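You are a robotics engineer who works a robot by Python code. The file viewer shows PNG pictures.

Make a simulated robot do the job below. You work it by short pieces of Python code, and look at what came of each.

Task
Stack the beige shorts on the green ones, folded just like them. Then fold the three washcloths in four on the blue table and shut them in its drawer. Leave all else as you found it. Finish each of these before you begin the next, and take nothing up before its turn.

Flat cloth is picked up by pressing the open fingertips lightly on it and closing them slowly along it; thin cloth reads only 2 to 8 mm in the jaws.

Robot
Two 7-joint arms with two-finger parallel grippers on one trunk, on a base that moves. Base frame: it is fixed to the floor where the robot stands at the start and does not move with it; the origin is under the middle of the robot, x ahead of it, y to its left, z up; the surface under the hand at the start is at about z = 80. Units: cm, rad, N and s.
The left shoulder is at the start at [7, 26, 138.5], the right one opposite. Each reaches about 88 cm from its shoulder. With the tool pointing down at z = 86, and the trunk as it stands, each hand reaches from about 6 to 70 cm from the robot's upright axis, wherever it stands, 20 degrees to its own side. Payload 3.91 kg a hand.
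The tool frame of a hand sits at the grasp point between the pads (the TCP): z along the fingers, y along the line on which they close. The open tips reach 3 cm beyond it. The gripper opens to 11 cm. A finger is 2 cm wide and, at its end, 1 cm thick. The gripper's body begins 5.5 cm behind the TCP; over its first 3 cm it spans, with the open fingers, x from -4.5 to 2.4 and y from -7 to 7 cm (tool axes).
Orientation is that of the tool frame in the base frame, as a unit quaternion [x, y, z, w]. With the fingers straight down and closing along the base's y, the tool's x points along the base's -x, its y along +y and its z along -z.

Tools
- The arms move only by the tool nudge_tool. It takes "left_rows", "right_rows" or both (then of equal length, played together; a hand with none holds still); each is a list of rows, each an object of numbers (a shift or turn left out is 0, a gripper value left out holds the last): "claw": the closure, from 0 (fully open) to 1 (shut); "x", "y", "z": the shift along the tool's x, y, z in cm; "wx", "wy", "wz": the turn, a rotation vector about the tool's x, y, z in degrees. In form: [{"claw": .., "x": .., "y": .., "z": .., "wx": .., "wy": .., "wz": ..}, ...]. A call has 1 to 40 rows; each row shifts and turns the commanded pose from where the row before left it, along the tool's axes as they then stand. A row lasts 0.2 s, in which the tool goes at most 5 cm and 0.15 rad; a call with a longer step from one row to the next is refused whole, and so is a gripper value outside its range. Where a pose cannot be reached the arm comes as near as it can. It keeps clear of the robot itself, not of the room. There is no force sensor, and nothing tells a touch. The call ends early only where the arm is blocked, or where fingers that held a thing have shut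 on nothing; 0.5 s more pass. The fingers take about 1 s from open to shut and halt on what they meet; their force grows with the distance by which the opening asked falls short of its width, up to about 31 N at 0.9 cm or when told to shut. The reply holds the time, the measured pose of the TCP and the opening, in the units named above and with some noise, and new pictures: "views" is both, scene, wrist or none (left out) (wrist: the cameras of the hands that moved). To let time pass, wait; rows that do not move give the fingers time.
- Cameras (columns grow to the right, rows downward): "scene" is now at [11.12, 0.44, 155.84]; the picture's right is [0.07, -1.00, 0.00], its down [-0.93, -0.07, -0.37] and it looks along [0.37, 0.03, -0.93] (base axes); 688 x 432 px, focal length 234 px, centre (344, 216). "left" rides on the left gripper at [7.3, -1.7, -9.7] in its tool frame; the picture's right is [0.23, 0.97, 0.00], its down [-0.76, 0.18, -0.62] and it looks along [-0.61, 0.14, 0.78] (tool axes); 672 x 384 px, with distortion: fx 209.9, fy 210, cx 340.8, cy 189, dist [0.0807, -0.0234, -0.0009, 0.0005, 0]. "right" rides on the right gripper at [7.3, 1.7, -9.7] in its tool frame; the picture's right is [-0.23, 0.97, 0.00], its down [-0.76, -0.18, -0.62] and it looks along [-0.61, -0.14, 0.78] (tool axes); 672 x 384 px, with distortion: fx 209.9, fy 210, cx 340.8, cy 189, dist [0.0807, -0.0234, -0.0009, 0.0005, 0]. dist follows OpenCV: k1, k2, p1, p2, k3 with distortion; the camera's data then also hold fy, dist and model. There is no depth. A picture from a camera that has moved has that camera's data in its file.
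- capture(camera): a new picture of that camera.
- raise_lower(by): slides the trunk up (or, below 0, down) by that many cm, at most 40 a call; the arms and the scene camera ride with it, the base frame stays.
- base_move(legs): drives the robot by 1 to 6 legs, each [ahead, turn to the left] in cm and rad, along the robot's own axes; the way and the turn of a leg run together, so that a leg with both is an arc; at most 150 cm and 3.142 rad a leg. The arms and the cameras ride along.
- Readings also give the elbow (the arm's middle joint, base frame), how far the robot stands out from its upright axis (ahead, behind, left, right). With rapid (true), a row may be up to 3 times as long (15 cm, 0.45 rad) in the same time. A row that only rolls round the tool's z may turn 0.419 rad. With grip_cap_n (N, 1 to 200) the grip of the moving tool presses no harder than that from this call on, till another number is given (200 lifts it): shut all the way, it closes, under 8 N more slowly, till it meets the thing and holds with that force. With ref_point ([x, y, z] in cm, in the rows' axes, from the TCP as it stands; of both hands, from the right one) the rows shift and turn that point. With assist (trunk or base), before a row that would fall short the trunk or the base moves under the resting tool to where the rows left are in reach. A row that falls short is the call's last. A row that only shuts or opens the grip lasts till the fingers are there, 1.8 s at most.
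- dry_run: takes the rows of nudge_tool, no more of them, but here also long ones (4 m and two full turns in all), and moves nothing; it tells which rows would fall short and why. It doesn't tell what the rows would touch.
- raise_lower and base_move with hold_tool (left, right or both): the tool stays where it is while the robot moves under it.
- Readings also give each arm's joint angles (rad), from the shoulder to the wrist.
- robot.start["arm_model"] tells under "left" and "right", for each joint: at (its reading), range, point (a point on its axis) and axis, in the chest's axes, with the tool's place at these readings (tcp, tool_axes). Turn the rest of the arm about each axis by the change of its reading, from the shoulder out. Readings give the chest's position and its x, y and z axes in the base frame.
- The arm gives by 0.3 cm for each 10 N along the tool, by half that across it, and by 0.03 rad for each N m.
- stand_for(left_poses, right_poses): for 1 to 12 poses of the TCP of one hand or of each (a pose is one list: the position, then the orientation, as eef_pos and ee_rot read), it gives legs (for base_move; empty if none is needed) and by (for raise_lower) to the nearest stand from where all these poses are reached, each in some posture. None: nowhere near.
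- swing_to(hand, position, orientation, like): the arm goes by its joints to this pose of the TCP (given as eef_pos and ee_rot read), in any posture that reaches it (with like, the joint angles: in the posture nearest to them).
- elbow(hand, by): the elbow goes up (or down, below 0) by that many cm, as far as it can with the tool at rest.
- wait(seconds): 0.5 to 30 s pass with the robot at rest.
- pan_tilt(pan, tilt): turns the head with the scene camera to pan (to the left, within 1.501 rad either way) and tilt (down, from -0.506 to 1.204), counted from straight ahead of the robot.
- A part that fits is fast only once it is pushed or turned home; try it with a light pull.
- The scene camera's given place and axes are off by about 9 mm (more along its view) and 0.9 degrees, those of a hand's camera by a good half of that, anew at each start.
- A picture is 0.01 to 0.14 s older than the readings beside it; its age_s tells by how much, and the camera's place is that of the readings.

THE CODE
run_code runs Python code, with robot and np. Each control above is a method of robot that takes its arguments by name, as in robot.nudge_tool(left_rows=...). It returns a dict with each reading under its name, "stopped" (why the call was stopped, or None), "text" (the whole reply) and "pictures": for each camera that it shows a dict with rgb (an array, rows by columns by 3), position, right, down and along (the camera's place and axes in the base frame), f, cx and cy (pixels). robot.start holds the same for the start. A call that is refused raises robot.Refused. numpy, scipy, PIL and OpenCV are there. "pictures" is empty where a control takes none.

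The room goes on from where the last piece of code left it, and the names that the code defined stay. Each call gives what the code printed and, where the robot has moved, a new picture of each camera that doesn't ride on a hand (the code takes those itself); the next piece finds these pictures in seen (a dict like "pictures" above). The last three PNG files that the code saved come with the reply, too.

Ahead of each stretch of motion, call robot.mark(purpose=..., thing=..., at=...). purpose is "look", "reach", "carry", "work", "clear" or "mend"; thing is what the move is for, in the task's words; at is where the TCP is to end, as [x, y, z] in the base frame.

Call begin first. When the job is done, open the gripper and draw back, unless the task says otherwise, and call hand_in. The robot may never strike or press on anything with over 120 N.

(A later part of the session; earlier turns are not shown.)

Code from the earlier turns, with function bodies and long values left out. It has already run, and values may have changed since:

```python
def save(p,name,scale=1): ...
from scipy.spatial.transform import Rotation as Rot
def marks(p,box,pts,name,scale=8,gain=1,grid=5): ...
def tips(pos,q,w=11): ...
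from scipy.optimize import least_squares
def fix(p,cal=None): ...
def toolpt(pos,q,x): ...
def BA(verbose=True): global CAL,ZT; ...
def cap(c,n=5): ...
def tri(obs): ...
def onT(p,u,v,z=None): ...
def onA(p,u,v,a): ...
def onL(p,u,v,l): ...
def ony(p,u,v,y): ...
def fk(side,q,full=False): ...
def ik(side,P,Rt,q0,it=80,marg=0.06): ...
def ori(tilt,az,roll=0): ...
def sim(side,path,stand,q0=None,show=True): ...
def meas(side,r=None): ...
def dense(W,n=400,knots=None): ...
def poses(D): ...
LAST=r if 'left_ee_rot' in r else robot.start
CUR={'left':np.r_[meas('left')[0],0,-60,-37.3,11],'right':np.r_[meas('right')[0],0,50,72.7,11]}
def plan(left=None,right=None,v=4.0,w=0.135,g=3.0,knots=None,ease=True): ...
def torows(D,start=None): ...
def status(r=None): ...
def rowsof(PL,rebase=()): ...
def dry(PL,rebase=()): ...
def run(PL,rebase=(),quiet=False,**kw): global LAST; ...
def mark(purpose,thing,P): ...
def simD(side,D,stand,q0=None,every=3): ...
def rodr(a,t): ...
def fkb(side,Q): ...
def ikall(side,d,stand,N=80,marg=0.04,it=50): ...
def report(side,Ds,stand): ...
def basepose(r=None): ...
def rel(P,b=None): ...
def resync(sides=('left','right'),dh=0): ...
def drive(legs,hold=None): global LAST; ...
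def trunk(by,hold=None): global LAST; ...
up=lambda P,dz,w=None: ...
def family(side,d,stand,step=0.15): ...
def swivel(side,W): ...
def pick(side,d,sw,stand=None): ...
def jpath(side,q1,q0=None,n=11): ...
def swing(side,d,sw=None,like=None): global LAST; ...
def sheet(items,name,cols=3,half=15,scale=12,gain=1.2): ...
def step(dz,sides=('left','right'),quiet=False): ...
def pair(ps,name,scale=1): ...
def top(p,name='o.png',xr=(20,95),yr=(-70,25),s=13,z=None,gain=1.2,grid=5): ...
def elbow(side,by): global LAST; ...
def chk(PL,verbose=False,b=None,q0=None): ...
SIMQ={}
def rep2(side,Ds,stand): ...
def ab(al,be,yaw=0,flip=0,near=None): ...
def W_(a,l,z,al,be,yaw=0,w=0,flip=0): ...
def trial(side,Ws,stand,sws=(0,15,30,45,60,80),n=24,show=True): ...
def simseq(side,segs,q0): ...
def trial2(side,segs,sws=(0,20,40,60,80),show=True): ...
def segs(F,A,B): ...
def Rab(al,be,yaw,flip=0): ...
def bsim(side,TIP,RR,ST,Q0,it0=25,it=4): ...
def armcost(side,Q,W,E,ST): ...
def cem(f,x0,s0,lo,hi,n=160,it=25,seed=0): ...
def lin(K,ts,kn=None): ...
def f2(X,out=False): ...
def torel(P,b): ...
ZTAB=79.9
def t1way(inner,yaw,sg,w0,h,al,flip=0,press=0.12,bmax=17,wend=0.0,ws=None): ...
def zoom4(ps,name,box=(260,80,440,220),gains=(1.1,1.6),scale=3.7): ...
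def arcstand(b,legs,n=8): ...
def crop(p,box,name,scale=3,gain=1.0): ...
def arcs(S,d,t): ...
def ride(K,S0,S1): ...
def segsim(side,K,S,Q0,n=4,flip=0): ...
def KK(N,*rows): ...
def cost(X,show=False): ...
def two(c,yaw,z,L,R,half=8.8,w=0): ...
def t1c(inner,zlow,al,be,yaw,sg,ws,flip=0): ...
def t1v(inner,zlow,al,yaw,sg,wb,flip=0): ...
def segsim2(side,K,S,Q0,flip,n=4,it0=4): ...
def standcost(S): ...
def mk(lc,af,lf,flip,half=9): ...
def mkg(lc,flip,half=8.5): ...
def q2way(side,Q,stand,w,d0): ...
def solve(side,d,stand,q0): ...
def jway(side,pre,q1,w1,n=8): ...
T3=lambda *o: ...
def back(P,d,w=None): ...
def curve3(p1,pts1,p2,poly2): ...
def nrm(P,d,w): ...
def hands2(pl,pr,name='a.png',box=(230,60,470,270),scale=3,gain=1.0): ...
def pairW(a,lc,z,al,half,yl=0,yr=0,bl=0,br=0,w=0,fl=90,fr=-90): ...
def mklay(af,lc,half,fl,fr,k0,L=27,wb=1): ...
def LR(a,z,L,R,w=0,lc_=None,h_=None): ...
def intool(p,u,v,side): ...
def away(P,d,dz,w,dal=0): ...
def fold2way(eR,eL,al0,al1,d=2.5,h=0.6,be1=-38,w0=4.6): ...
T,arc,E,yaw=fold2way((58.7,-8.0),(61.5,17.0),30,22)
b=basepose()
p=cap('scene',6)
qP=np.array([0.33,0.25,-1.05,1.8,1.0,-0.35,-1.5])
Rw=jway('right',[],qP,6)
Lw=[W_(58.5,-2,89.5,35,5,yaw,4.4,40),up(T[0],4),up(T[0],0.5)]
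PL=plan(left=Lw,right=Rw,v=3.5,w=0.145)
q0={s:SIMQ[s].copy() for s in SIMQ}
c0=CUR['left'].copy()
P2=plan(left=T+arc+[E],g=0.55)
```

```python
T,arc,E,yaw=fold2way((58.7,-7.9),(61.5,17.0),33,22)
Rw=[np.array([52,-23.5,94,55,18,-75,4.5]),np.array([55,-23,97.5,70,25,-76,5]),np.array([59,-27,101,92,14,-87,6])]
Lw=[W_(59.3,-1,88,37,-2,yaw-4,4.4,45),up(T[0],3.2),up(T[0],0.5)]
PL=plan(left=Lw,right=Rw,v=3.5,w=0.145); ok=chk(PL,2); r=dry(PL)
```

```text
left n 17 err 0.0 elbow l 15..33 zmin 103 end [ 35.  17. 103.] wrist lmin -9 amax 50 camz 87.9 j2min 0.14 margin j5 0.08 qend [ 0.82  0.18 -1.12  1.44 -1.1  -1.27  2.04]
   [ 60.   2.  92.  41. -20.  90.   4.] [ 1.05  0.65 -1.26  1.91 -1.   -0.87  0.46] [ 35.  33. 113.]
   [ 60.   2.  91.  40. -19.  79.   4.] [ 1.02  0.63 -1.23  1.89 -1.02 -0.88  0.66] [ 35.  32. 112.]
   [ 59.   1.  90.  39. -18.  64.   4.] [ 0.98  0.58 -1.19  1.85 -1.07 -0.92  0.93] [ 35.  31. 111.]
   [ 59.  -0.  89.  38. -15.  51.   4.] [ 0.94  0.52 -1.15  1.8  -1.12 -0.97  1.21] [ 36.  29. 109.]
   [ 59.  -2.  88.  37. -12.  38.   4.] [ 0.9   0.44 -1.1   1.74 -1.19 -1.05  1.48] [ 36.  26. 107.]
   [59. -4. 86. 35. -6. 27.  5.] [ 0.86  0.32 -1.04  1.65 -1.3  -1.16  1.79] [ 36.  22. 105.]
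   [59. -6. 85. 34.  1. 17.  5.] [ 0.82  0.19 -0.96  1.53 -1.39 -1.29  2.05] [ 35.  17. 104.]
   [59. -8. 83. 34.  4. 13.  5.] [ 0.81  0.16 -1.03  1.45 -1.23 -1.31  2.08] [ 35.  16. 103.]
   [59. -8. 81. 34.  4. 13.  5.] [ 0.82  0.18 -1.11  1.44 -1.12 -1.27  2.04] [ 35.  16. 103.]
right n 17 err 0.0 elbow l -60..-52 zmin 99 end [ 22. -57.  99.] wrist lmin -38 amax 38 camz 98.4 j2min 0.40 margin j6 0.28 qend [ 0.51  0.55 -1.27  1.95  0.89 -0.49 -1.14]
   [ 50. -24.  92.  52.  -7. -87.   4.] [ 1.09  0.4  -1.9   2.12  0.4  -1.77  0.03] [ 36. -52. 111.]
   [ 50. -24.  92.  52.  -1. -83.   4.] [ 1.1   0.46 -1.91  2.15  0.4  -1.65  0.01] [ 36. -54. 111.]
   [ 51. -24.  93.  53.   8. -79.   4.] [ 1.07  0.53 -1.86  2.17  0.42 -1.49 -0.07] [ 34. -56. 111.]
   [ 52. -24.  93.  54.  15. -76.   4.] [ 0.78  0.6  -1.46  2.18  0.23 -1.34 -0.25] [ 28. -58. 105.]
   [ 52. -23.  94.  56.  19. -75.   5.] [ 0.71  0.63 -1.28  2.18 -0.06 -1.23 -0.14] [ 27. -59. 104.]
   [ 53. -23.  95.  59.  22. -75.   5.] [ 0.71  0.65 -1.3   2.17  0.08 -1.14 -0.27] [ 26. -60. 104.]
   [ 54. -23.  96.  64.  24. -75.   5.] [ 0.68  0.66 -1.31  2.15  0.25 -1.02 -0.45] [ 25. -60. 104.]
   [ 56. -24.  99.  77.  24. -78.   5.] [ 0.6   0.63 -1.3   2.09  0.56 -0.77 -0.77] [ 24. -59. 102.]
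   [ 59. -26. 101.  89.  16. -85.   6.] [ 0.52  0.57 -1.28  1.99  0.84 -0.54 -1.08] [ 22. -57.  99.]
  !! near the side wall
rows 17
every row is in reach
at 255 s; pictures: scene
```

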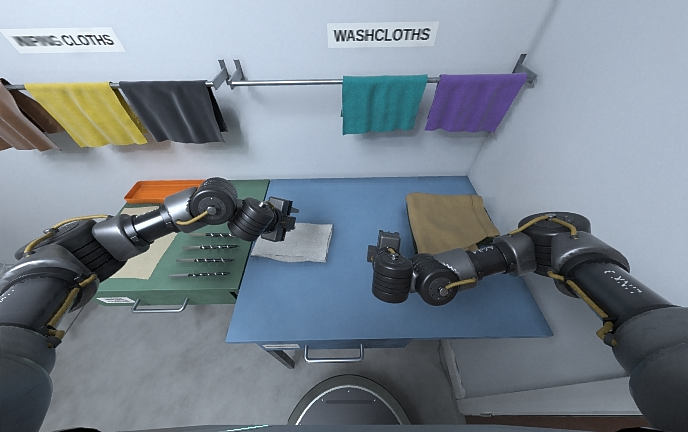

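```python
PL=plan(left=Lw,v=3.5,w=0.145); ok=chk(PL); r=dry(PL)
if 'every row' in r['text']:
    run(PL); step(-0.5,('left',))
    pl=cap('left',3); save(pl,'w.png')
```

```text
left n 14 err 0.0 elbow l 16..33 zmin 103 end [ 35.  17. 103.] wrist lmin -9 amax 50 camz 87.9 j2min 0.16 margin j5 0.08 qend [ 0.82  0.18 -1.11  1.44 -1.1  -1.27  2.03]
rows 14
every row is in reach
left tip [58.74 -7.69 81.16] err [ 0.02 -0.01 -0.  ] rot [ 0.   0.  -0.1] w 4.7 elb [ 35.  17. 103.] q [ 0.81  0.18 -1.1   1.44 -1.09 -1.28  2.01]
right tip [ 50.21 -23.94  92.24] err [ 0.03 -0.06 -0.02] rot [0. 0. 0.] w 4.0 elb [ 36. -52. 111.] q [ 1.09  0.4  -1.91  2.12  0.39 -1.77  0.03]
base [ -1.  -12.5] -1.4 chest z 128.08 t 258.5 stopped None
left tip [58.73 -7.71 80.88] err [ 0.01 -0.03  0.22] rot [ 0.  -0.2 -0. ] w 4.69 elb [ 35.  17. 103.] q [ 0.82  0.19 -1.13  1.44 -1.05 -1.27  2.  ]
right tip [ 50.13 -23.91  92.29] err [-0.05 -0.03  0.03] rot [0. 0. 0.] w 4.0 elb [ 36. -52. 111.] q [ 1.09  0.4  -1.91  2.12  0.39 -1.77  0.03]
base [ -1.  -12.5] -1.4 chest z 128.1 t 259.2 stopped None
at 259 s; pictures: scene, w.png
```

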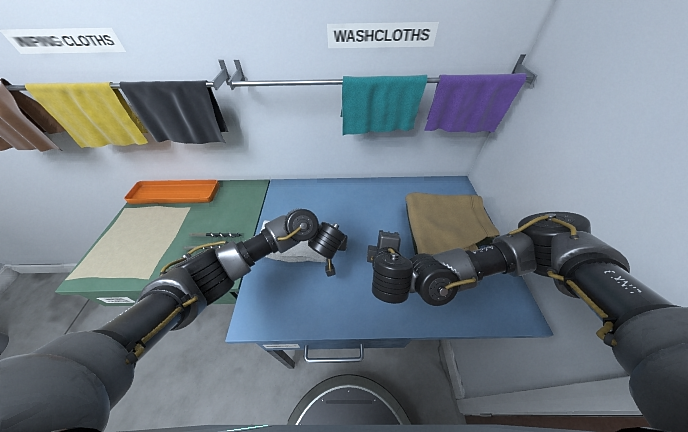

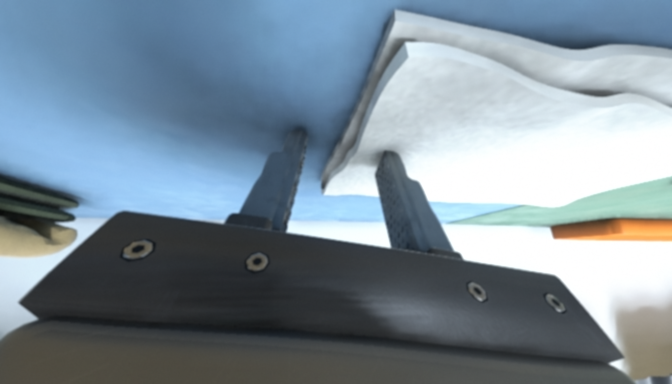

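```python
PL=plan(left=T[1:],g=0.5,ease=False); chk(PL); run(PL)
pl=cap('left',3); marks(pl,(240,0,500,250),[],'a.png',scale=4,gain=1.0,grid=10)
```

```text
left n 10 err 0.0 elbow l 15..17 zmin 103 end [ 35.  15. 103.] wrist lmin -10 amax 49 camz 87.0 j2min 0.14 margin j5 0.31 qend [ 0.81  0.15 -1.1   1.38 -1.16 -1.38  1.99]
left tip [59.   -5.8  80.95] err [ 0.05 -0.1   0.08] rot [-0.1 -0.1 -0.1] w 0.64 elb [ 35.  15. 103.] q [ 0.82  0.15 -1.1   1.39 -1.19 -1.38  2.03]
right tip [ 50.19 -23.94  92.26] err [ 0.01 -0.06  0.  ] rot [0. 0. 0.] w 4.0 elb [ 36. -52. 111.] q [ 1.09  0.4  -1.9   2.12  0.4  -1.77  0.03]
base [ -1.  -12.5] -1.4 chest z 127.96 t 266.3 stopped None
at 266 s; pictures: scene, a.png
```

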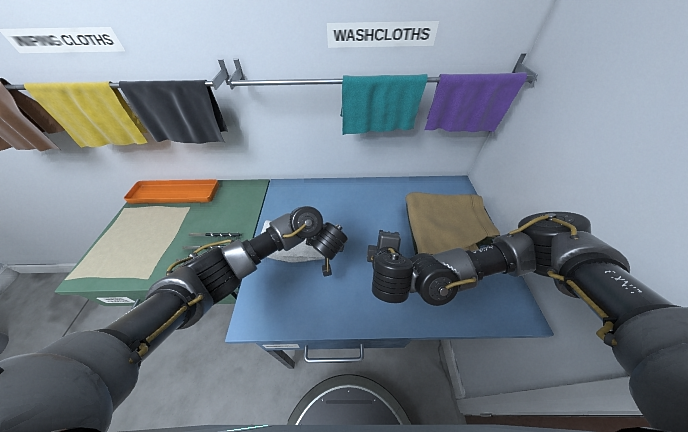

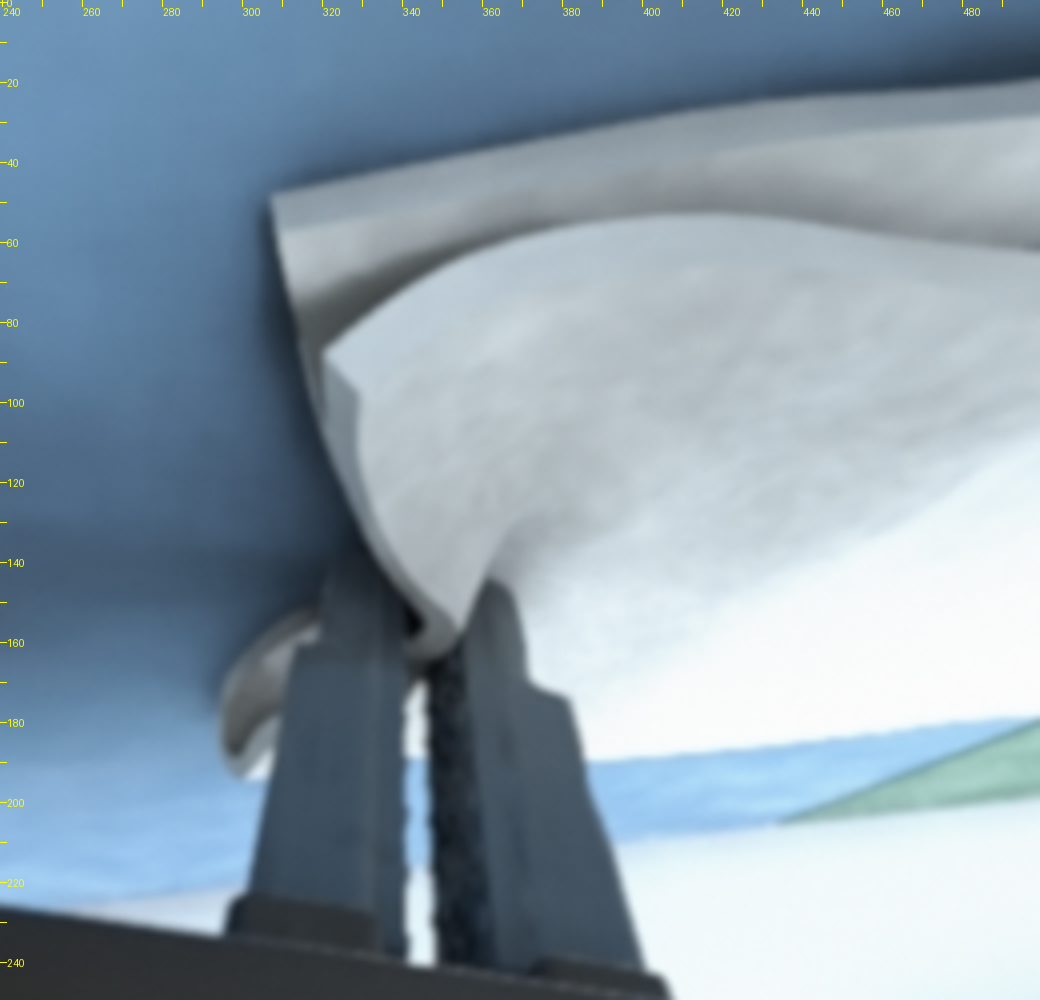

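```python
PL=plan(left=arc+[E],v=2.2); ok=chk(PL); r=dry(PL); k=int(np.argmin(np.abs(PL['left'][:,1]+1.5))); print(k,len(PL['left']))
mark('work','white washcloth',E); run({'left':PL['left'][:k+1]})
pl=cap('left',3); save(pl,'w.png'); p=cap('scene',3); marks(p,(245,205,365,285),[],'a.png',scale=8,gain=1.2)
```

```text
left n 14 err 0.0 elbow l 1..16 zmin 96 end [ 32.   6. 101.] wrist lmin -9 amax 54 camz 87.2 j2min -0.34 margin j2 0.06 qend [ 0.71 -0.23  1.03  1.33  0.04 -1.82 -0.75]
rows 14
every row is in reach
4 15
left tip [59.42 -1.77 86.68] err [ 0.02 -0.1  -0.04] rot [ 0.1  0.1 -0.1] w 0.61 elb [28. 10. 96.] q [ 0.51 -0.04 -0.15  1.59 -1.45 -1.62  1.5 ]
right tip [ 50.18 -23.93  92.23] err [-0.   -0.05 -0.03] rot [0. 0. 0.] w 4.0 elb [ 36. -52. 111.] q [ 1.09  0.4  -1.91  2.12  0.39 -1.77  0.03]
base [ -1.  -12.5] -1.4 chest z 128.0 t 267.6 stopped None
at 268 s; pictures: scene, w.png, a.png
```

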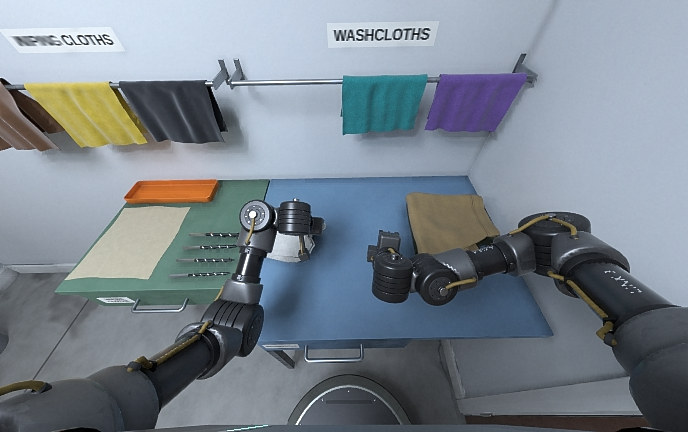

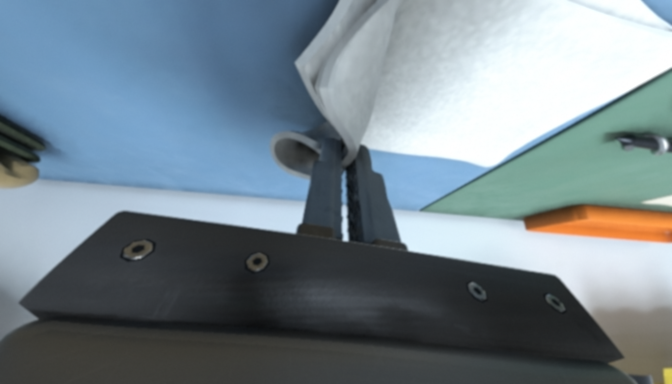

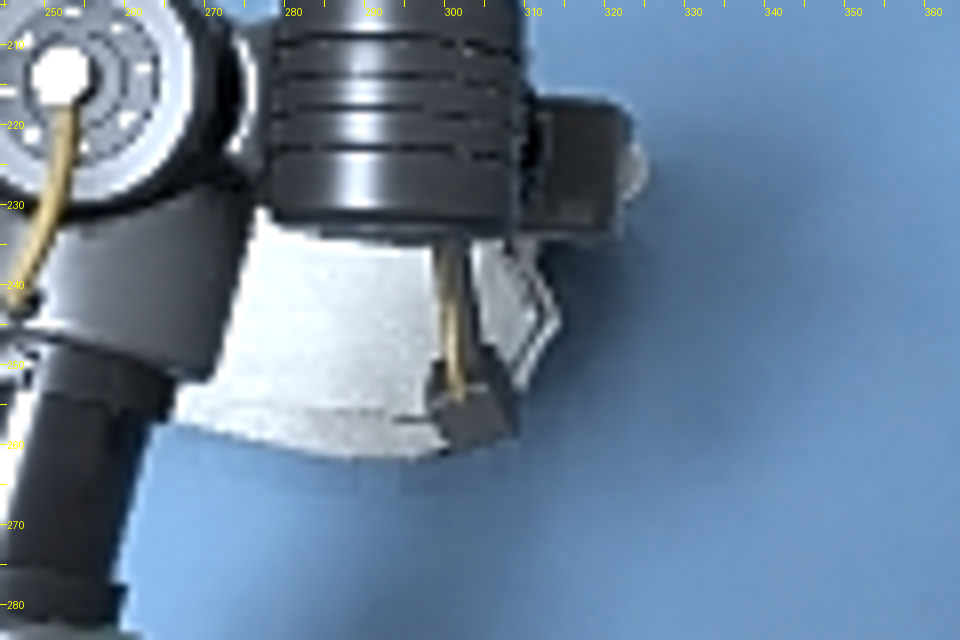

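```python
family('left',CUR['left'],basepose())
```

```text
left [59. -2. 87. 30. -1.  6.]
  sw  15 [ 0.39  0.06 -0.41  1.74 -0.3  -1.59  0.61] elb [24. 14. 94.]
  sw  80 [ 1.03  0.34 -1.22  1.6  -1.43 -0.98  2.46] elb [ 39.  22. 110.]
  sw  89 [ 1.14  0.36 -1.41  1.62 -1.33 -0.89  2.54] elb [ 40.  23. 113.]
  sw 105 [ 1.32  0.34 -1.72  1.65 -1.17 -0.76  2.67] elb [ 42.  22. 119.]
at 268 s; pictures: none, as the robot has not moved
```

```python
def singpen(Q): return (np.maximum(0,0.3-np.abs(np.abs(Q[:,2:,5])-np.pi/2))**2).mean(1)*20
qn=np.array(LAST['left_joint angles']); S=basepose()
def cost(X,show=False):
    N=len(X); a1,b1,y1,a2,b2,y2,a3,b3,y3=X.T
    K=KK(N,[59.4,-1.7,86.7,30,2.5,-6.4],[60,3,88.3,a1,b1,y1],[60.8,10.5,86.3,a2,b2,y2],[61.2,14.5,82.2,a3,b3,y3])
    Q,W,E_,ST=segsim2('left',K,np.tile(S,(N,1)),np.tile(qn,(N,1)),0,5); c=armcost('left',Q[:,3:],W[:,3:],E_,ST[:,3:])+singpen(Q)+np.maximum(0,0.03-Q[:,3:,1].min(1))**2*30
    c=c+4e-4*((a1-33)**2+(a2-33)**2+2*(a3-33)**2+.5*(b3+35)**2+.2*(b1+5)**2+.2*(b2+22)**2+(y1+6.4)**2+(y2+6.4)**2+2*(y3+6.4)**2)
    if show:
        print(K[0].round(0))
        for q,w,e in list(zip(Q[0],W[0],E_[0]))[::2]: print('  ',q.round(2),w[3].round(0),w[5].round(0),round(e,2))
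    return c
bb=cem(cost,[42,-5,-6,42,-20,-6,38,-30,-6],[8]*9,[20,-35,-35]*3,[55,20,15,52,5,15,43,-15,8],n=240,it=25); print(bb[0]); cost(bb[1][None],True)
```

```text
0.14094152107772745
[[ 59.  -2.  87.  30.   2.  -6.]
 [ 60.   3.  88.  43. -12.  -7.]
 [ 61.  10.  86.  36. -23.  -6.]
 [ 61.  14.  82.  33. -35.  -6.]]
   [ 0.5  -0.05 -0.13  1.59 -1.45 -1.62  1.48] [28. 10. 96.] [ 48.  -1. 106.] 0.01
   [ 0.47  0.12 -0.23  1.71 -1.34 -1.39  1.54] [27. 16. 96.] [ 47.   3. 105.] 0.0
   [ 0.42  0.27 -0.3   1.8  -1.08 -1.19  1.46] [25. 22. 96.] [ 46.   6. 105.] 0.0
   [ 0.38  0.33 -0.24  1.81 -1.05 -1.04  1.46] [23. 24. 96.] [ 46.  10. 104.] 0.0
   [ 0.39  0.38 -0.16  1.74 -1.16 -0.91  1.52] [23. 26. 96.] [ 47.  14. 103.] 0.0
   [ 0.4   0.42 -0.1   1.65 -1.22 -0.77  1.54] [24. 28. 97.] [ 49.  19. 103.] 0.0
   [ 0.4   0.44 -0.06  1.54 -1.21 -0.65  1.48] [23. 29. 98.] [ 49.  22. 101.] 0.0
   [ 0.4   0.46 -0.03  1.4  -1.21 -0.52  1.41] [23. 29. 98.] [50. 25. 98.] 0.0
at 268 s; pictures: none, as the robot has not moved
```

```python
Lw=[W_(60,3,88.3,43,-12,-7),W_(60.8,10.0,86.5,37,-23,-6.4),W_(61.1,13.3,83.8,34,-32,-6.4)]
PL=plan(left=Lw,v=2.0); ok=chk(PL); r=dry(PL)
if 'every row' in r['text']:
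    run(PL)
    pl=cap('left',3); save(pl,'w.png'); p=cap('scene',4); top(p,'o.png',xr=(40,80),yr=(-10,25),s=20,z=81,gain=1.1)
```

```text
left n 11 err 0.0 elbow l 11..32 zmin 96 end [ 23.  32. 100.] wrist lmin -1 amax 50 camz 90.4 j2min -0.04 margin j5 0.10 qend [ 0.43  0.57 -0.22  1.47 -1.1  -0.44  1.53]
rows 11
every row is in reach
left tip [61.09 13.31 83.76] err [-0.01  0.01 -0.04] rot [-0.2  0.2  0.3] w 0.4 elb [ 23.  33. 100.] q [ 0.43  0.59 -0.26  1.47 -1.07 -0.42  1.55]
right tip [ 50.2  -23.91  92.25] err [ 0.02 -0.03 -0.01] rot [0. 0. 0.] w 4.0 elb [ 36. -52. 111.] q [ 1.09  0.4  -1.91  2.12  0.39 -1.77  0.03]
base [ -1.  -12.5] -1.4 chest z 128.05 t 270.8 stopped None
at 271 s; pictures: scene, w.png, o.png
```

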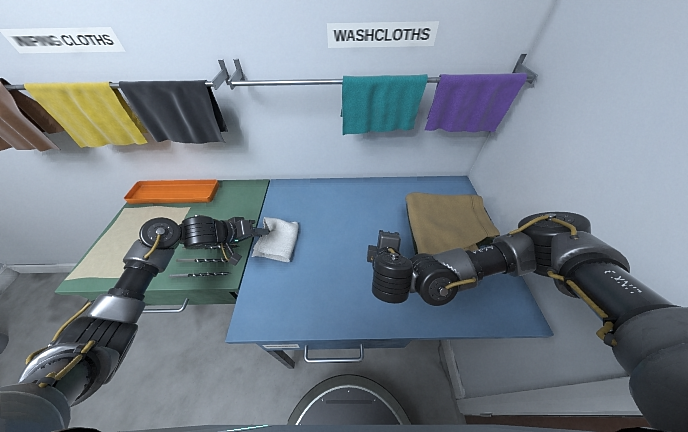

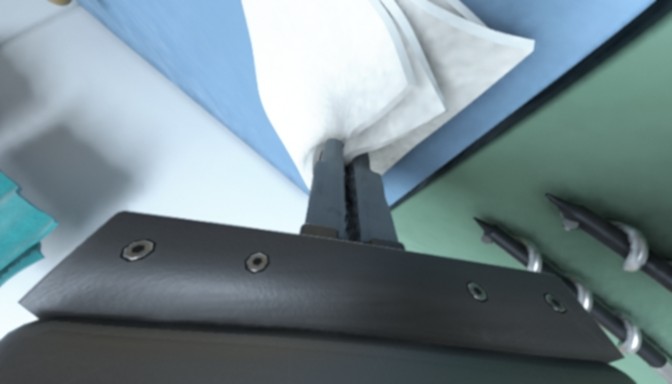

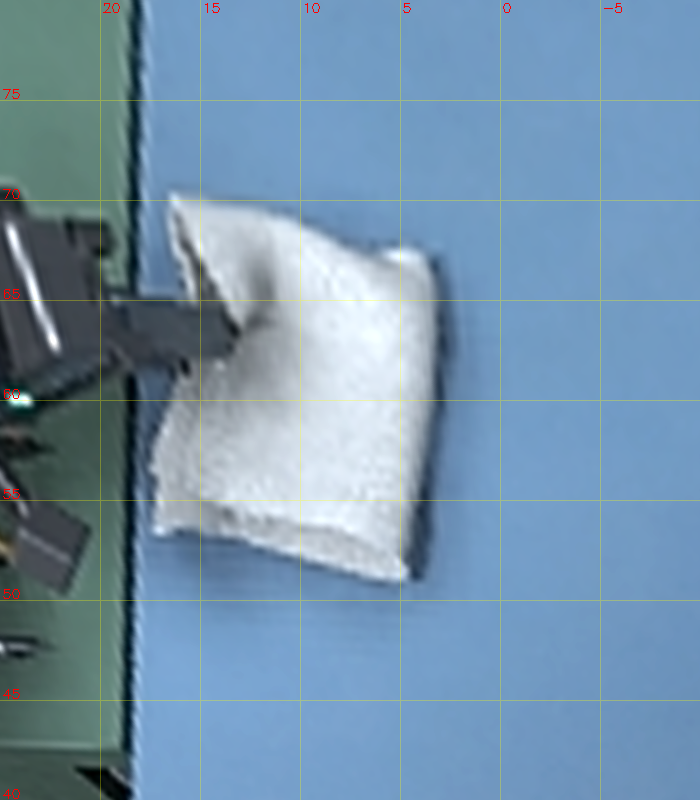

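```python
E=W_(61.0,15.7,82.3,33,-35,-6.4)
PL=plan(left=[E],v=1.0); ok=chk(PL); run(PL)
pl=cap('left',3); save(pl,'w.png'); p=cap('scene',4); top(p,'o.png',xr=(45,75),yr=(-5,25),s=24,z=81,gain=1.1)
```

```text
left n 4 err 0.0 elbow l 33..34 zmin 100 end [ 23.  34. 101.] wrist lmin 24 amax 50 camz 89.0 j2min 0.59 margin j5 0.39 qend [ 0.43  0.61 -0.24  1.36 -1.08 -0.3   1.48]
left tip [60.99 15.65 82.26] err [-0.01 -0.05 -0.04] rot [0.2 0.2 0.2] w 0.38 elb [ 23.  34. 101.] q [ 0.43  0.61 -0.24  1.36 -1.08 -0.3   1.48]
right tip [ 50.21 -23.91  92.25] err [ 0.03 -0.03 -0.01] rot [0. 0. 0.] w 4.0 elb [ 36. -52. 111.] q [ 1.09  0.4  -1.91  2.12  0.39 -1.77  0.03]
base [ -1.  -12.5] -1.4 chest z 128.05 t 272.2 stopped None
at 272 s; pictures: scene, w.png, o.png
```

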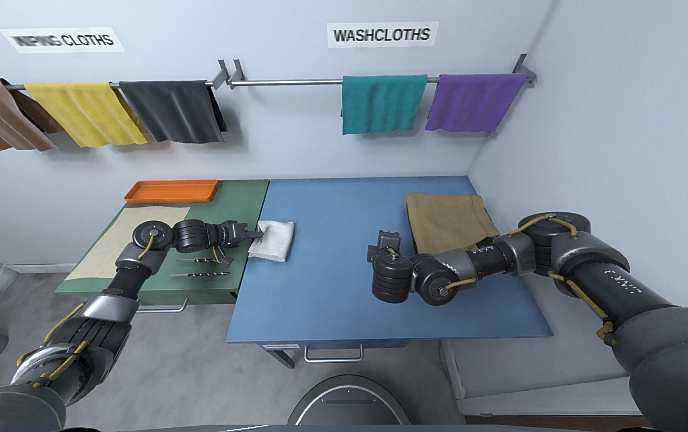

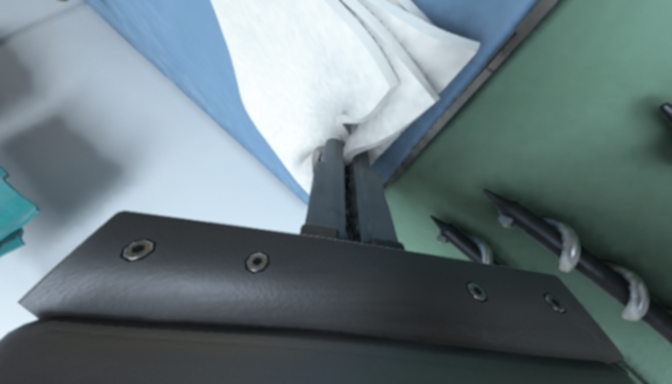

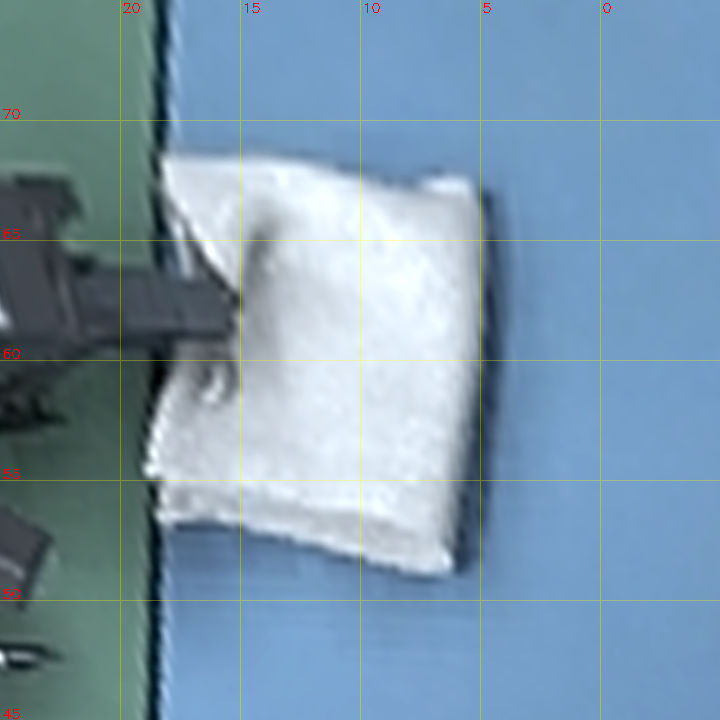

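```python
O=nrm(E,0.9,2.4)
mark('clear','white washcloth',W_(59,20,94,50,-20,-6.4))
run(plan(left=[O],g=1.2,ease=False),quiet=True)
Lw=[O+np.array([0.2,2.0,0.6,0,0,0,0]),W_(60.5,19.5,87,38,-30,-6.4,3.5),W_(58,18,95,58,-14,-6.4,6,20)]
PL=plan(left=Lw,v=2.5); ok=chk(PL); r=dry(PL)
if 'every row' in r['text']: run(PL)
pl=cap('left',3); save(pl,'w.png'); p=cap('scene',6); top(p,'o.png',xr=(45,75),yr=(-5,25),s=24,z=81.2,gain=1.05)
```

```text
left n 9 err 0.0 elbow l 34..38 zmin 100 end [ 15.  37. 100.] wrist lmin 23 amax 50 camz 89.5 j2min 0.61 margin j5 0.36 qend [ 0.14  0.72 -0.14  2.06 -0.67 -0.77  1.04]
rows 9
every row is in reach
left tip [57.94 17.97 94.96] err [-0.06 -0.03 -0.04] rot [0.1 0.  0.2] w 6.1 elb [ 14.  37. 100.] q [ 0.14  0.72 -0.15  2.07 -0.66 -0.77  1.03]
right tip [ 50.2  -23.91  92.25] err [ 0.02 -0.03 -0.01] rot [0. 0. 0.] w 4.0 elb [ 36. -52. 111.] q [ 1.09  0.4  -1.91  2.12  0.39 -1.77  0.03]
base [ -1.  -12.5] -1.4 chest z 128.05 t 275.7 stopped None
at 276 s; pictures: scene, w.png, o.png
```

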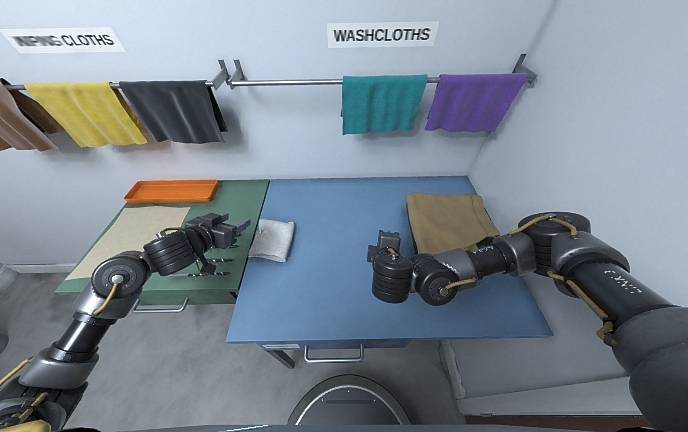

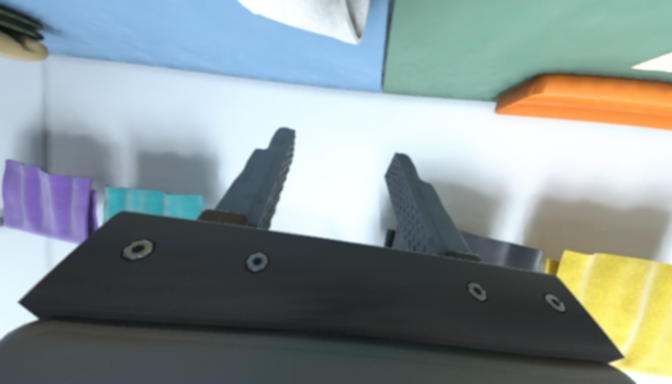

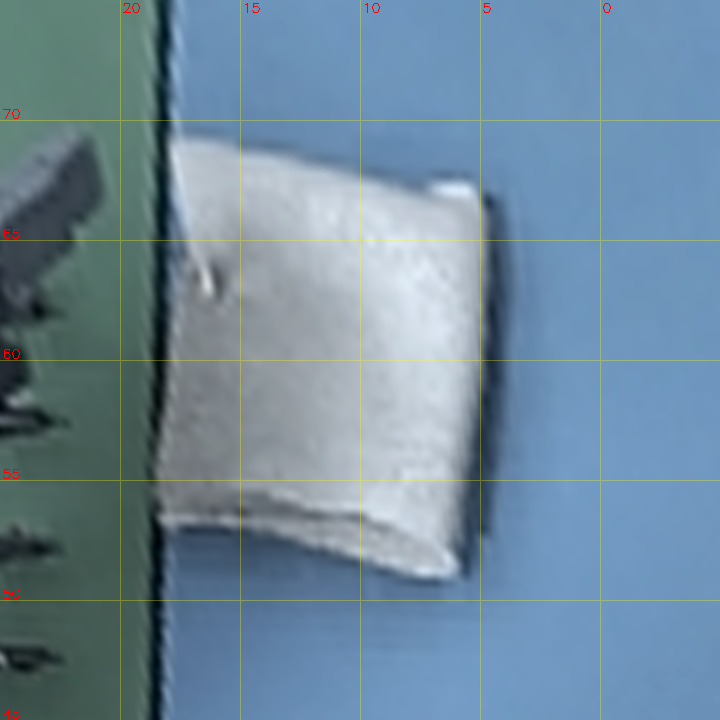

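```python
pT=p; marks(pT,(335,65,540,145),[],'a.png',scale=7,gain=1.2)
S=basepose(); S1=arcstand(S,[[11,np.radians(-8)]])[-1]; print(S1.round(1))
def tocur(k,S1,S): return ride(np.array([k],float),S1[None],S[None])[0]
def mktrans(side,k0,f0,k1,f1,qgoal,S,keep=None):
    """two free via points between k0 and k1 = [a,l,z,al,be,yaw]; the roll goes from f0 to f1"""
    qn=np.array(LAST[side+'_joint angles']); k0=np.array(k0,float); k1=np.array(k1,float)
    def cost(X,show=False):
        N=len(X); B=np.stack([k0,k0+(k1-k0)/3,k0+2*(k1-k0)/3,k1]); K=np.tile(B,(N,1,1)); K[:,1]+=X[:,:6]; K[:,2]+=X[:,6:12]
        F=np.tile(np.linspace(f0,f1,4),(N,1)); F[:,1:3]+=X[:,12:14]; K=np.concatenate([K,F[...,None]],2)
        ts=np.linspace(0,3,22); D=lin(K,ts); ST=np.tile(S,(N,len(ts),1))
        RR=Rab(D[...,3],D[...,4],D[...,5])@Rot.from_euler('z',D[...,6].reshape(-1,1),degrees=True).as_matrix().reshape(N,len(ts),3,3)
        Q,W,E_=bsim(side,D[...,:3],RR,ST,np.tile(qn,(N,1)),it0=3,it=3)
        c=armcost(side,Q[:,1:],W[:,1:],E_[:,1:],ST[:,1:])+np.maximum(0,0.05-Q[:,2:,1].min(1))**2*30+((Q[:,-1]-qgoal)**2).sum(1)*1.0
        c+=(X[:,[0,1,2,6,7,8]]**2).sum(1)*1.5e-3+(X[:,[3,4,5,9,10,11,12,13]]**2).sum(1)*1e-4+np.maximum(0,min(k0[2],k1[2])-D[:,:,2].min(1))**2
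        if keep is not None: c+=keep(D,W)
        if show:
            for q,w,e,d in list(zip(Q[0],W[0],E_[0],D[0]))[::3]: print('  ',d.round(0),q.round(2),w[3].round(0),round(e,2))
            return K[0]
        return c
    return cost
def kof(P,flip):
    R=ori(*P[3:6]); f=lambda x: Rot.from_matrix(Rab(x[0],x[1],x[2],flip)@R.T).as_rotvec()
    return np.r_[P[:3],least_squares(lambda x: np.r_[np.degrees(f(x)),1e-3*x[1:]],[P[3],0,0]).x]
def Wk(k,w): return W_(k[0],k[1],k[2],k[3],k[4],k[5],w,k[6])
preL=[77.5,-15.6,107.0,121,2,-8]; preR=[77.5,-34.6,107.3,121,0,0]
KT={}
for s,pre,f0,f1,qg in (('left',preL,20,90,[0.55,0.2,-1.05,1.35,0.95,0.15,-1.15]),('right',preR,-90,-90,[0.55,0.18,-1.05,1.35,1.0,0.15,-1.25])):
    k1=tocur(pre,S1,S); f=mktrans(s,kof(CUR[s],f0),f0,k1,f1,np.array(qg),S)
    bb=cem(f,np.zeros(14),[3,3,2,10,10,10]*2+[10,10],[-10,-8,-6,-40,-40,-40]*2+[-40,-40],[10,8,6,40,40,40]*2+[40,40],n=200,it=22); print(s,bb[0]); KT[s]=f(bb[1][None],True)
```

```text
[ 10.  -13.7  -9.6 128. ]
left 0.10259557986811502
   [ 58.  18.  95.  58. -14.  -6.  20.] [ 0.14  0.72 -0.15  2.06 -0.67 -0.76  1.04] [ 15.  37. 100.] 0.0
   [ 60.  15.  97.  62. -11.  -3.  30.] [ 0.2   0.58 -0.25  2.08 -0.43 -0.96  0.61] [16. 33. 97.] 0.0
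   [62. 11. 98. 65. -7.  0. 40.] [ 0.26  0.46 -0.45  2.05  0.13 -1.08 -0.06] [19. 28. 95.] 0.0
   [ 63.   8. 100.  75.  -5.   1.  50.] [ 0.33  0.4  -0.73  2.    0.73 -0.89 -0.65] [21. 25. 95.] 0.0
   [ 64.   5. 102.  89.  -4.   1.  60.] [ 0.33  0.31 -0.84  1.9   0.9  -0.57 -0.93] [21. 22. 94.] 0.0
   [ 64.   1. 104. 101.  -3.   1.  70.] [ 0.37  0.24 -0.92  1.75  0.97 -0.28 -1.1 ] [22. 19. 94.] 0.0
   [ 65.  -2. 105. 111.  -0.   1.  80.] [ 0.43  0.18 -0.99  1.58  1.01 -0.07 -1.24] [24. 17. 94.] 0.0
   [ 66.  -5. 107. 121.   2.   0.  90.] [ 0.5   0.1  -1.04  1.38  1.06  0.14 -1.34] [26. 14. 96.] 0.0
right 0.1844640668282072
   [ 50. -24.  92.  52.   2.  -9. -90.] [ 1.09  0.4  -1.9   2.12  0.39 -1.77  0.03] [ 36. -52. 111.] 0.0
   [ 54. -22.  95.  51.   1.  -1. -89.] [ 0.92  0.42 -1.59  2.06  0.52 -1.63 -0.47] [ 33. -52. 106.] 0.0
   [ 58. -21.  97.  50.  -1.   7. -87.] [ 0.64  0.28 -1.08  1.97  0.54 -1.53 -1.07] [ 28. -47.  99.] 0.0
   [ 61. -22.  99.  61.   1.   9. -87.] [ 0.55  0.28 -0.97  1.97  0.55 -1.25 -1.19] [ 26. -48.  97.] 0.0
   [ 63. -23. 101.  79.   5.  10. -89.] [ 0.51  0.35 -1.03  1.91  0.68 -0.82 -1.17] [ 24. -50.  97.] 0.0
   [ 65. -24. 103.  95.   7.  10. -89.] [ 0.49  0.33 -1.05  1.76  0.78 -0.44 -1.15] [ 24. -49.  96.] 0.0
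   [ 67. -24. 105. 108.   3.   9. -90.] [ 0.52  0.26 -1.06  1.57  0.86 -0.15 -1.16] [ 25. -47.  96.] 0.0
   [ 69. -24. 107. 121.   0.   8. -90.] [ 0.58  0.18 -1.05  1.31  0.92  0.16 -1.1 ] [ 27. -44.  97.] 0.0
at 276 s; pictures: a.png
```

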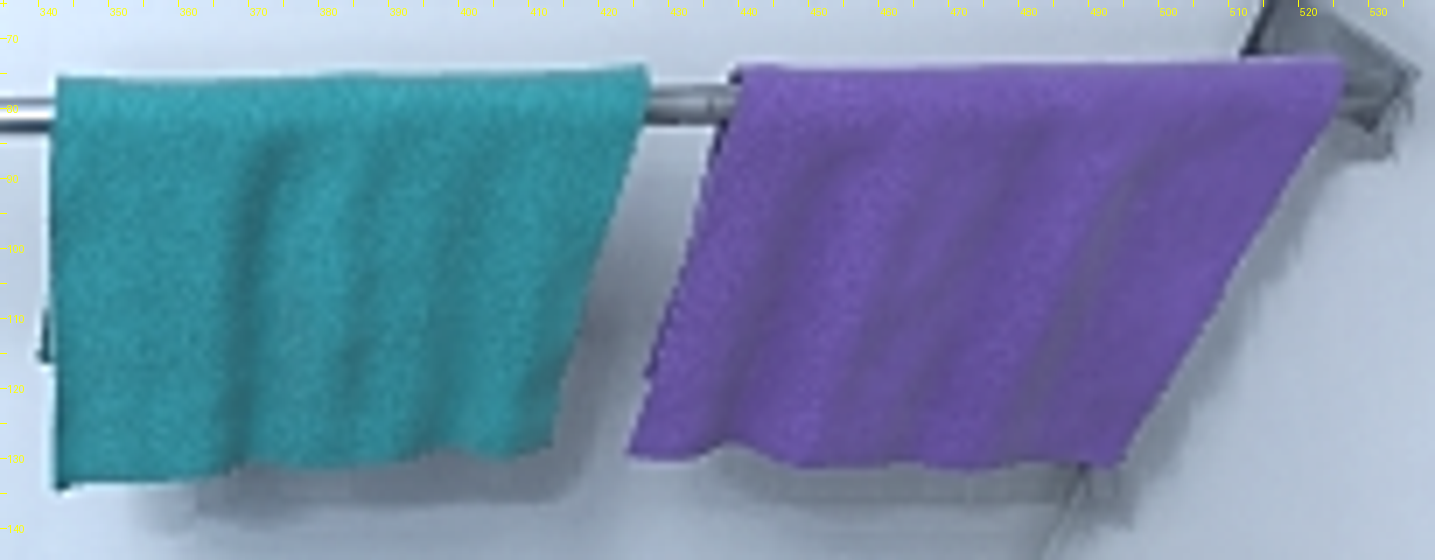

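```python
PL=plan(left=[Wk(k,6.5) for k in KT['left'][1:]],right=[Wk(k,6.5) for k in KT['right'][1:]],v=3.5,w=0.145); ok=chk(PL); r=dry(PL)
if ok and 'every row' in r['text']:
    mark('reach','teal washcloth',W_(84,-15.6,109,121,2,-8,6,90)); run(PL)
```

```text
left n 15 err 0.0 elbow l 14..37 zmin 95 end [28. 14. 96.] wrist lmin -5 amax 47 camz 94.8 j2min 0.12 margin j5 0.32 qend [ 0.55  0.12 -1.14  1.35  1.15  0.08 -1.29]
right n 15 err 0.0 elbow l -52..-43 zmin 96 end [ 27. -43.  97.] wrist lmin -31 amax 50 camz 98.2 j2min 0.17 margin j6 0.29 qend [ 0.56  0.17 -1.02  1.32  0.9   0.17 -1.12]
rows 15
every row is in reach
left tip [ 66.25  -5.09 107.  ] err [ 0.08  0.02 -0.  ] rot [0.1 0.1 0.1] w 6.49 elb [27. 14. 96.] q [ 0.54  0.12 -1.11  1.36  1.13  0.09 -1.31]
right tip [ 68.8  -24.   107.35] err [-0.01 -0.08  0.05] rot [ 0.  -0.1 -0.2] w 6.5 elb [ 27. -43.  97.] q [ 0.56  0.17 -1.03  1.32  0.9   0.17 -1.12]
base [ -1.  -12.5] -1.4 chest z 128.07 t 279.2 stopped None
at 279 s; pictures: scene
```

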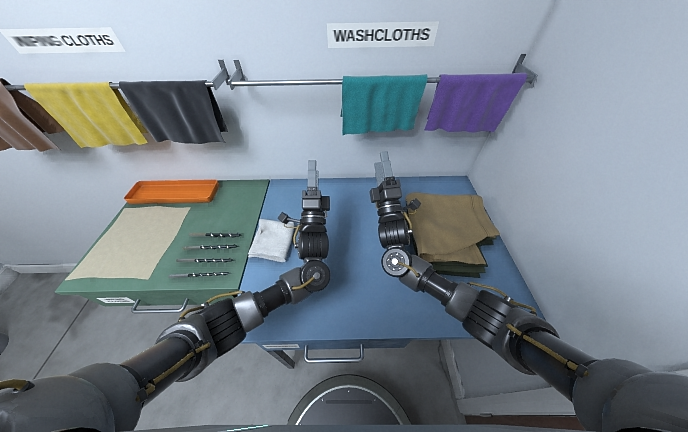

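```python
drive([[11,float(np.radians(-8))]])
p=cap('scene',6); pl=cap('left',4); pr=cap('right',4); marks(p,(295,80,425,190),[],'b.png',scale=8,gain=1.3); hands2(pl,pr,box=(240,50,450,250),scale=3.5)
```

```text
left tip [ 77.83 -16.11 106.89] err [0. 0. 0.] rot [ 0.  0. -0.] w 6.49 elb [42.  9. 96.] q [ 0.54  0.12 -1.11  1.36  1.13  0.09 -1.31]
right tip [ 77.62 -35.15 107.15] err [0. 0. 0.] rot [ 0.  0. -0.] w 6.5 elb [ 33. -48.  97.] q [ 0.56  0.17 -1.02  1.32  0.9   0.17 -1.12]
base [ 10.2 -13.4] -9.9 chest z 128.07 t 280.8 stopped None
at 281 s; pictures: scene, b.png, a.png
```

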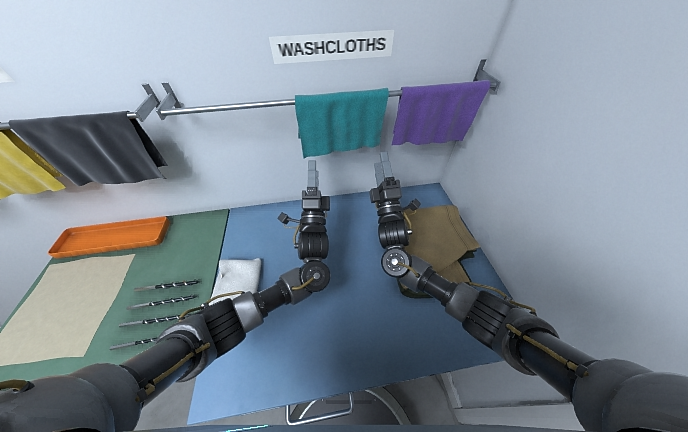

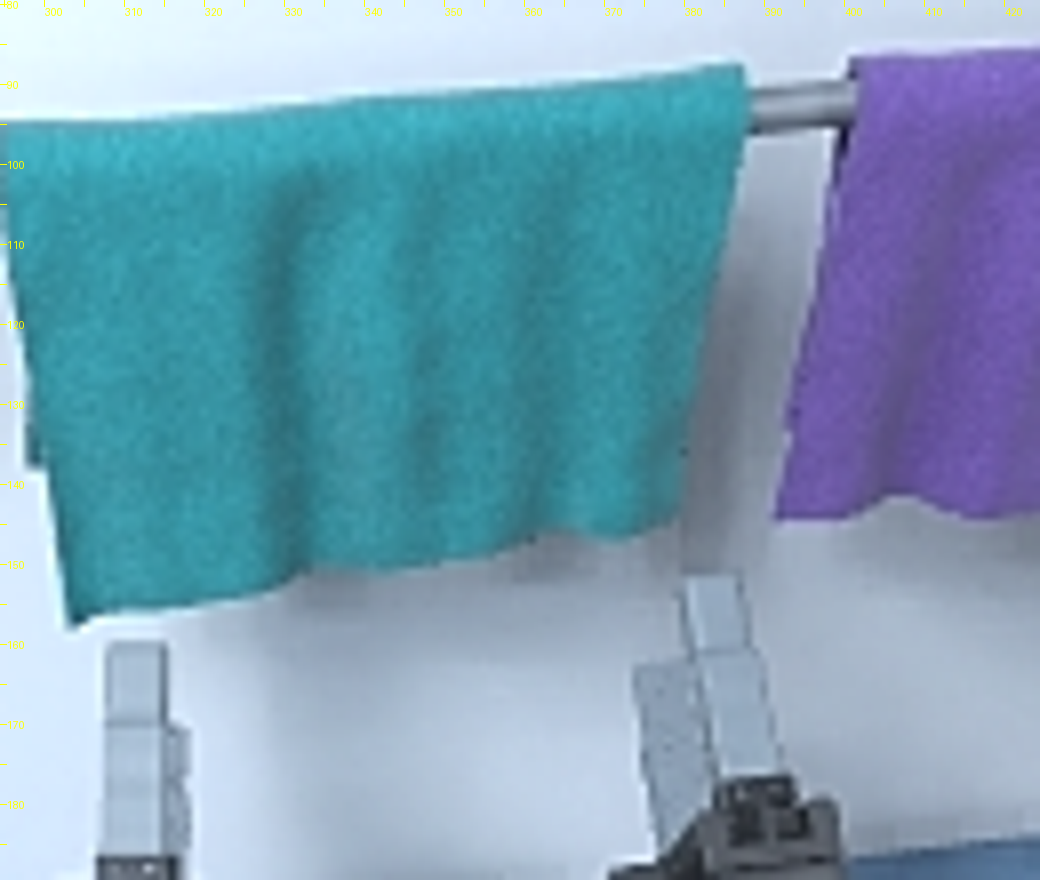

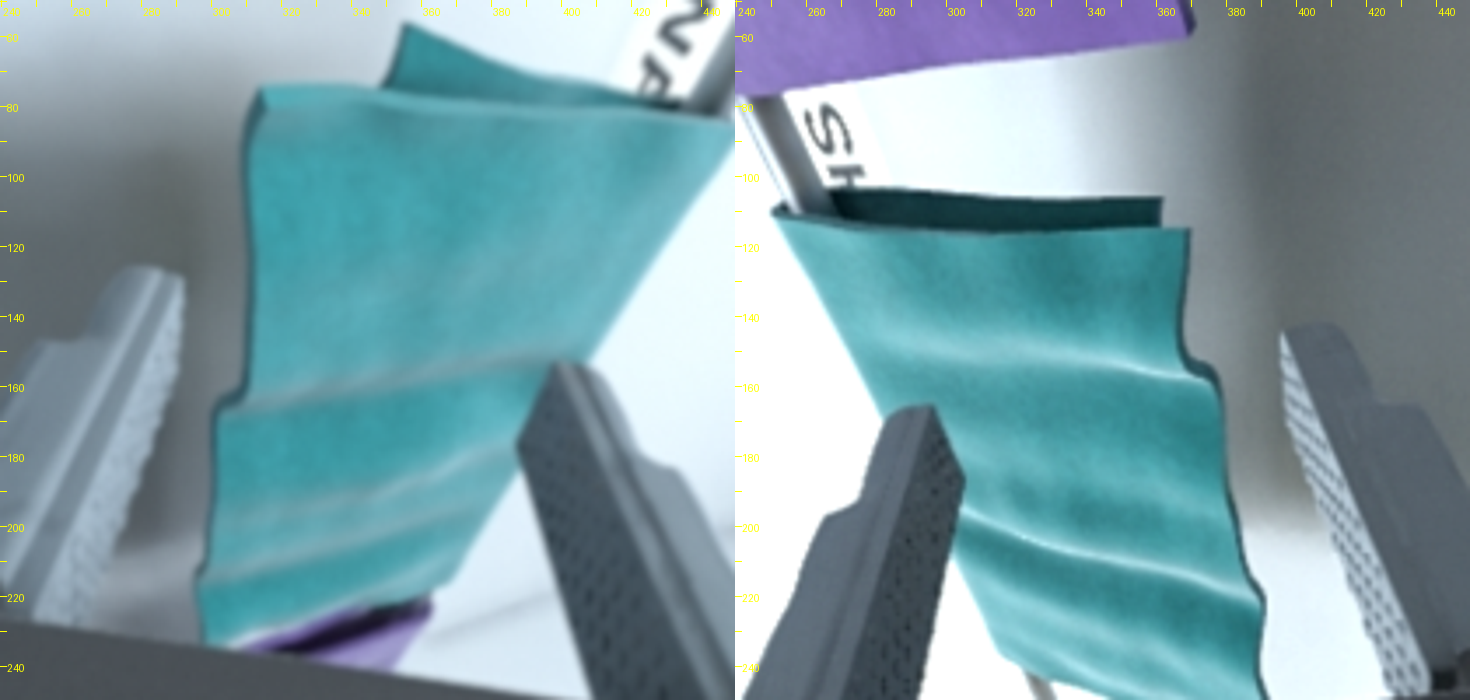

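```python
print(curve3(p,[(303,158),(307,156.6),(312,156),(318,155.3),(326,153.8)],pl,[(313,75),(309,88),(310,120),(309,158),(301,166)]))
print(curve3(p,[(379,144.6),(375,146),(371,147),(366,146.3),(362,146.3)],pr,[(369.5,115),(368,135),(368,150),(377,157),(379,180)]))
print(T3((p,303,158),(pl,313,75)),T3((p,379,144.6),(pr,369.5,115)),'back R',[onA(pr,362,106,a).round(1) for a in (85,86)],'back L',T3((p,298,138),(pl,354.5,56)))
```

```text
[[ 82.5 -13.6 106.4   0. ]
 [ 82.9 -14.8 106.5   0. ]
 [ 82.6 -16.3 106.7   0. ]
 [ 82.3 -18.  106.9   0. ]
 [ 82.2 -20.4 107.1   0. ]]
[[ 82.9 -36.4 107.7   0. ]
 [ 82.3 -35.  107.8   0. ]
 [ 82.  -33.7 107.9   0. ]
 [ 83.  -32.5 107.6   0. ]
 [ 83.1 -31.3 107.7   0. ]]
[ 82.6 -13.6 106.4] [ 82.9 -36.4 107.7] back R [array([ 85. , -36.3, 109.5]), array([ 86., -36., 110.])] back L [ 85.4 -13.1 111.2]
at 281 s; pictures: none, as the robot has not moved
```

```python
GL=W_(84.1,-15.8,108.95,121,2,-8,6.5,90); GR=W_(83.5,-34.3,110.1,121,0,0,6.5,-90)
PL=plan(left=[back(GL,3),GL],right=[back(GR,3),GR],v=2.0); ok=chk(PL); r=dry(PL)
if 'every row' in r['text']:
    mark('reach','teal washcloth',GL); run(PL,quiet=True)
    pl=cap('left',1); pr=cap('right',1); hands2(pl,pr,'b.png')
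    PL=plan(left=[nrm(GL,0.9,4.4),nrm(GL,0.7,2),nrm(GL,0.3,0)],right=[nrm(GR,0.9,4.4),nrm(GR,0.7,2),nrm(GR,0.3,0)],g=1.0,ease=False); run(PL)
    pl=cap('left',3); pr=cap('right',3); hands2(pl,pr)
```

```text
left n 5 err 0.0 elbow l 7..9 zmin 96 end [45.  7. 99.] wrist lmin -13 amax 65 camz 98.7 j2min 0.09 margin j5 0.35 qend [ 0.65  0.09 -1.04  1.17  1.04  0.1  -1.19]
right n 5 err 0.0 elbow l -48..-45 zmin 97 end [ 38. -45. 100.] wrist lmin -35 amax 65 camz 98.6 j2min 0.08 margin j2 0.48 qend [ 0.69  0.08 -0.98  1.11  0.83  0.18 -1.05]
rows 5
every row is in reach
left tip [ 83.81 -15.74 109.32] err [-0.14  0.05  0.11] rot [0.  0.1 0.1] w 0.31 elb [45.  7. 99.] q [ 0.64  0.09 -1.03  1.2   1.03  0.09 -1.21]
right tip [ 83.23 -34.2  110.46] err [-0.12  0.1   0.1 ] rot [ 0.1  0.1 -0. ] w 0.4 elb [ 37. -45. 100.] q [ 0.69  0.08 -0.97  1.14  0.82  0.17 -1.06]
base [ 10.2 -13.4] -9.9 chest z 128.07 t 285.6 stopped None
at 287 s; pictures: scene, b.png, a.png
```

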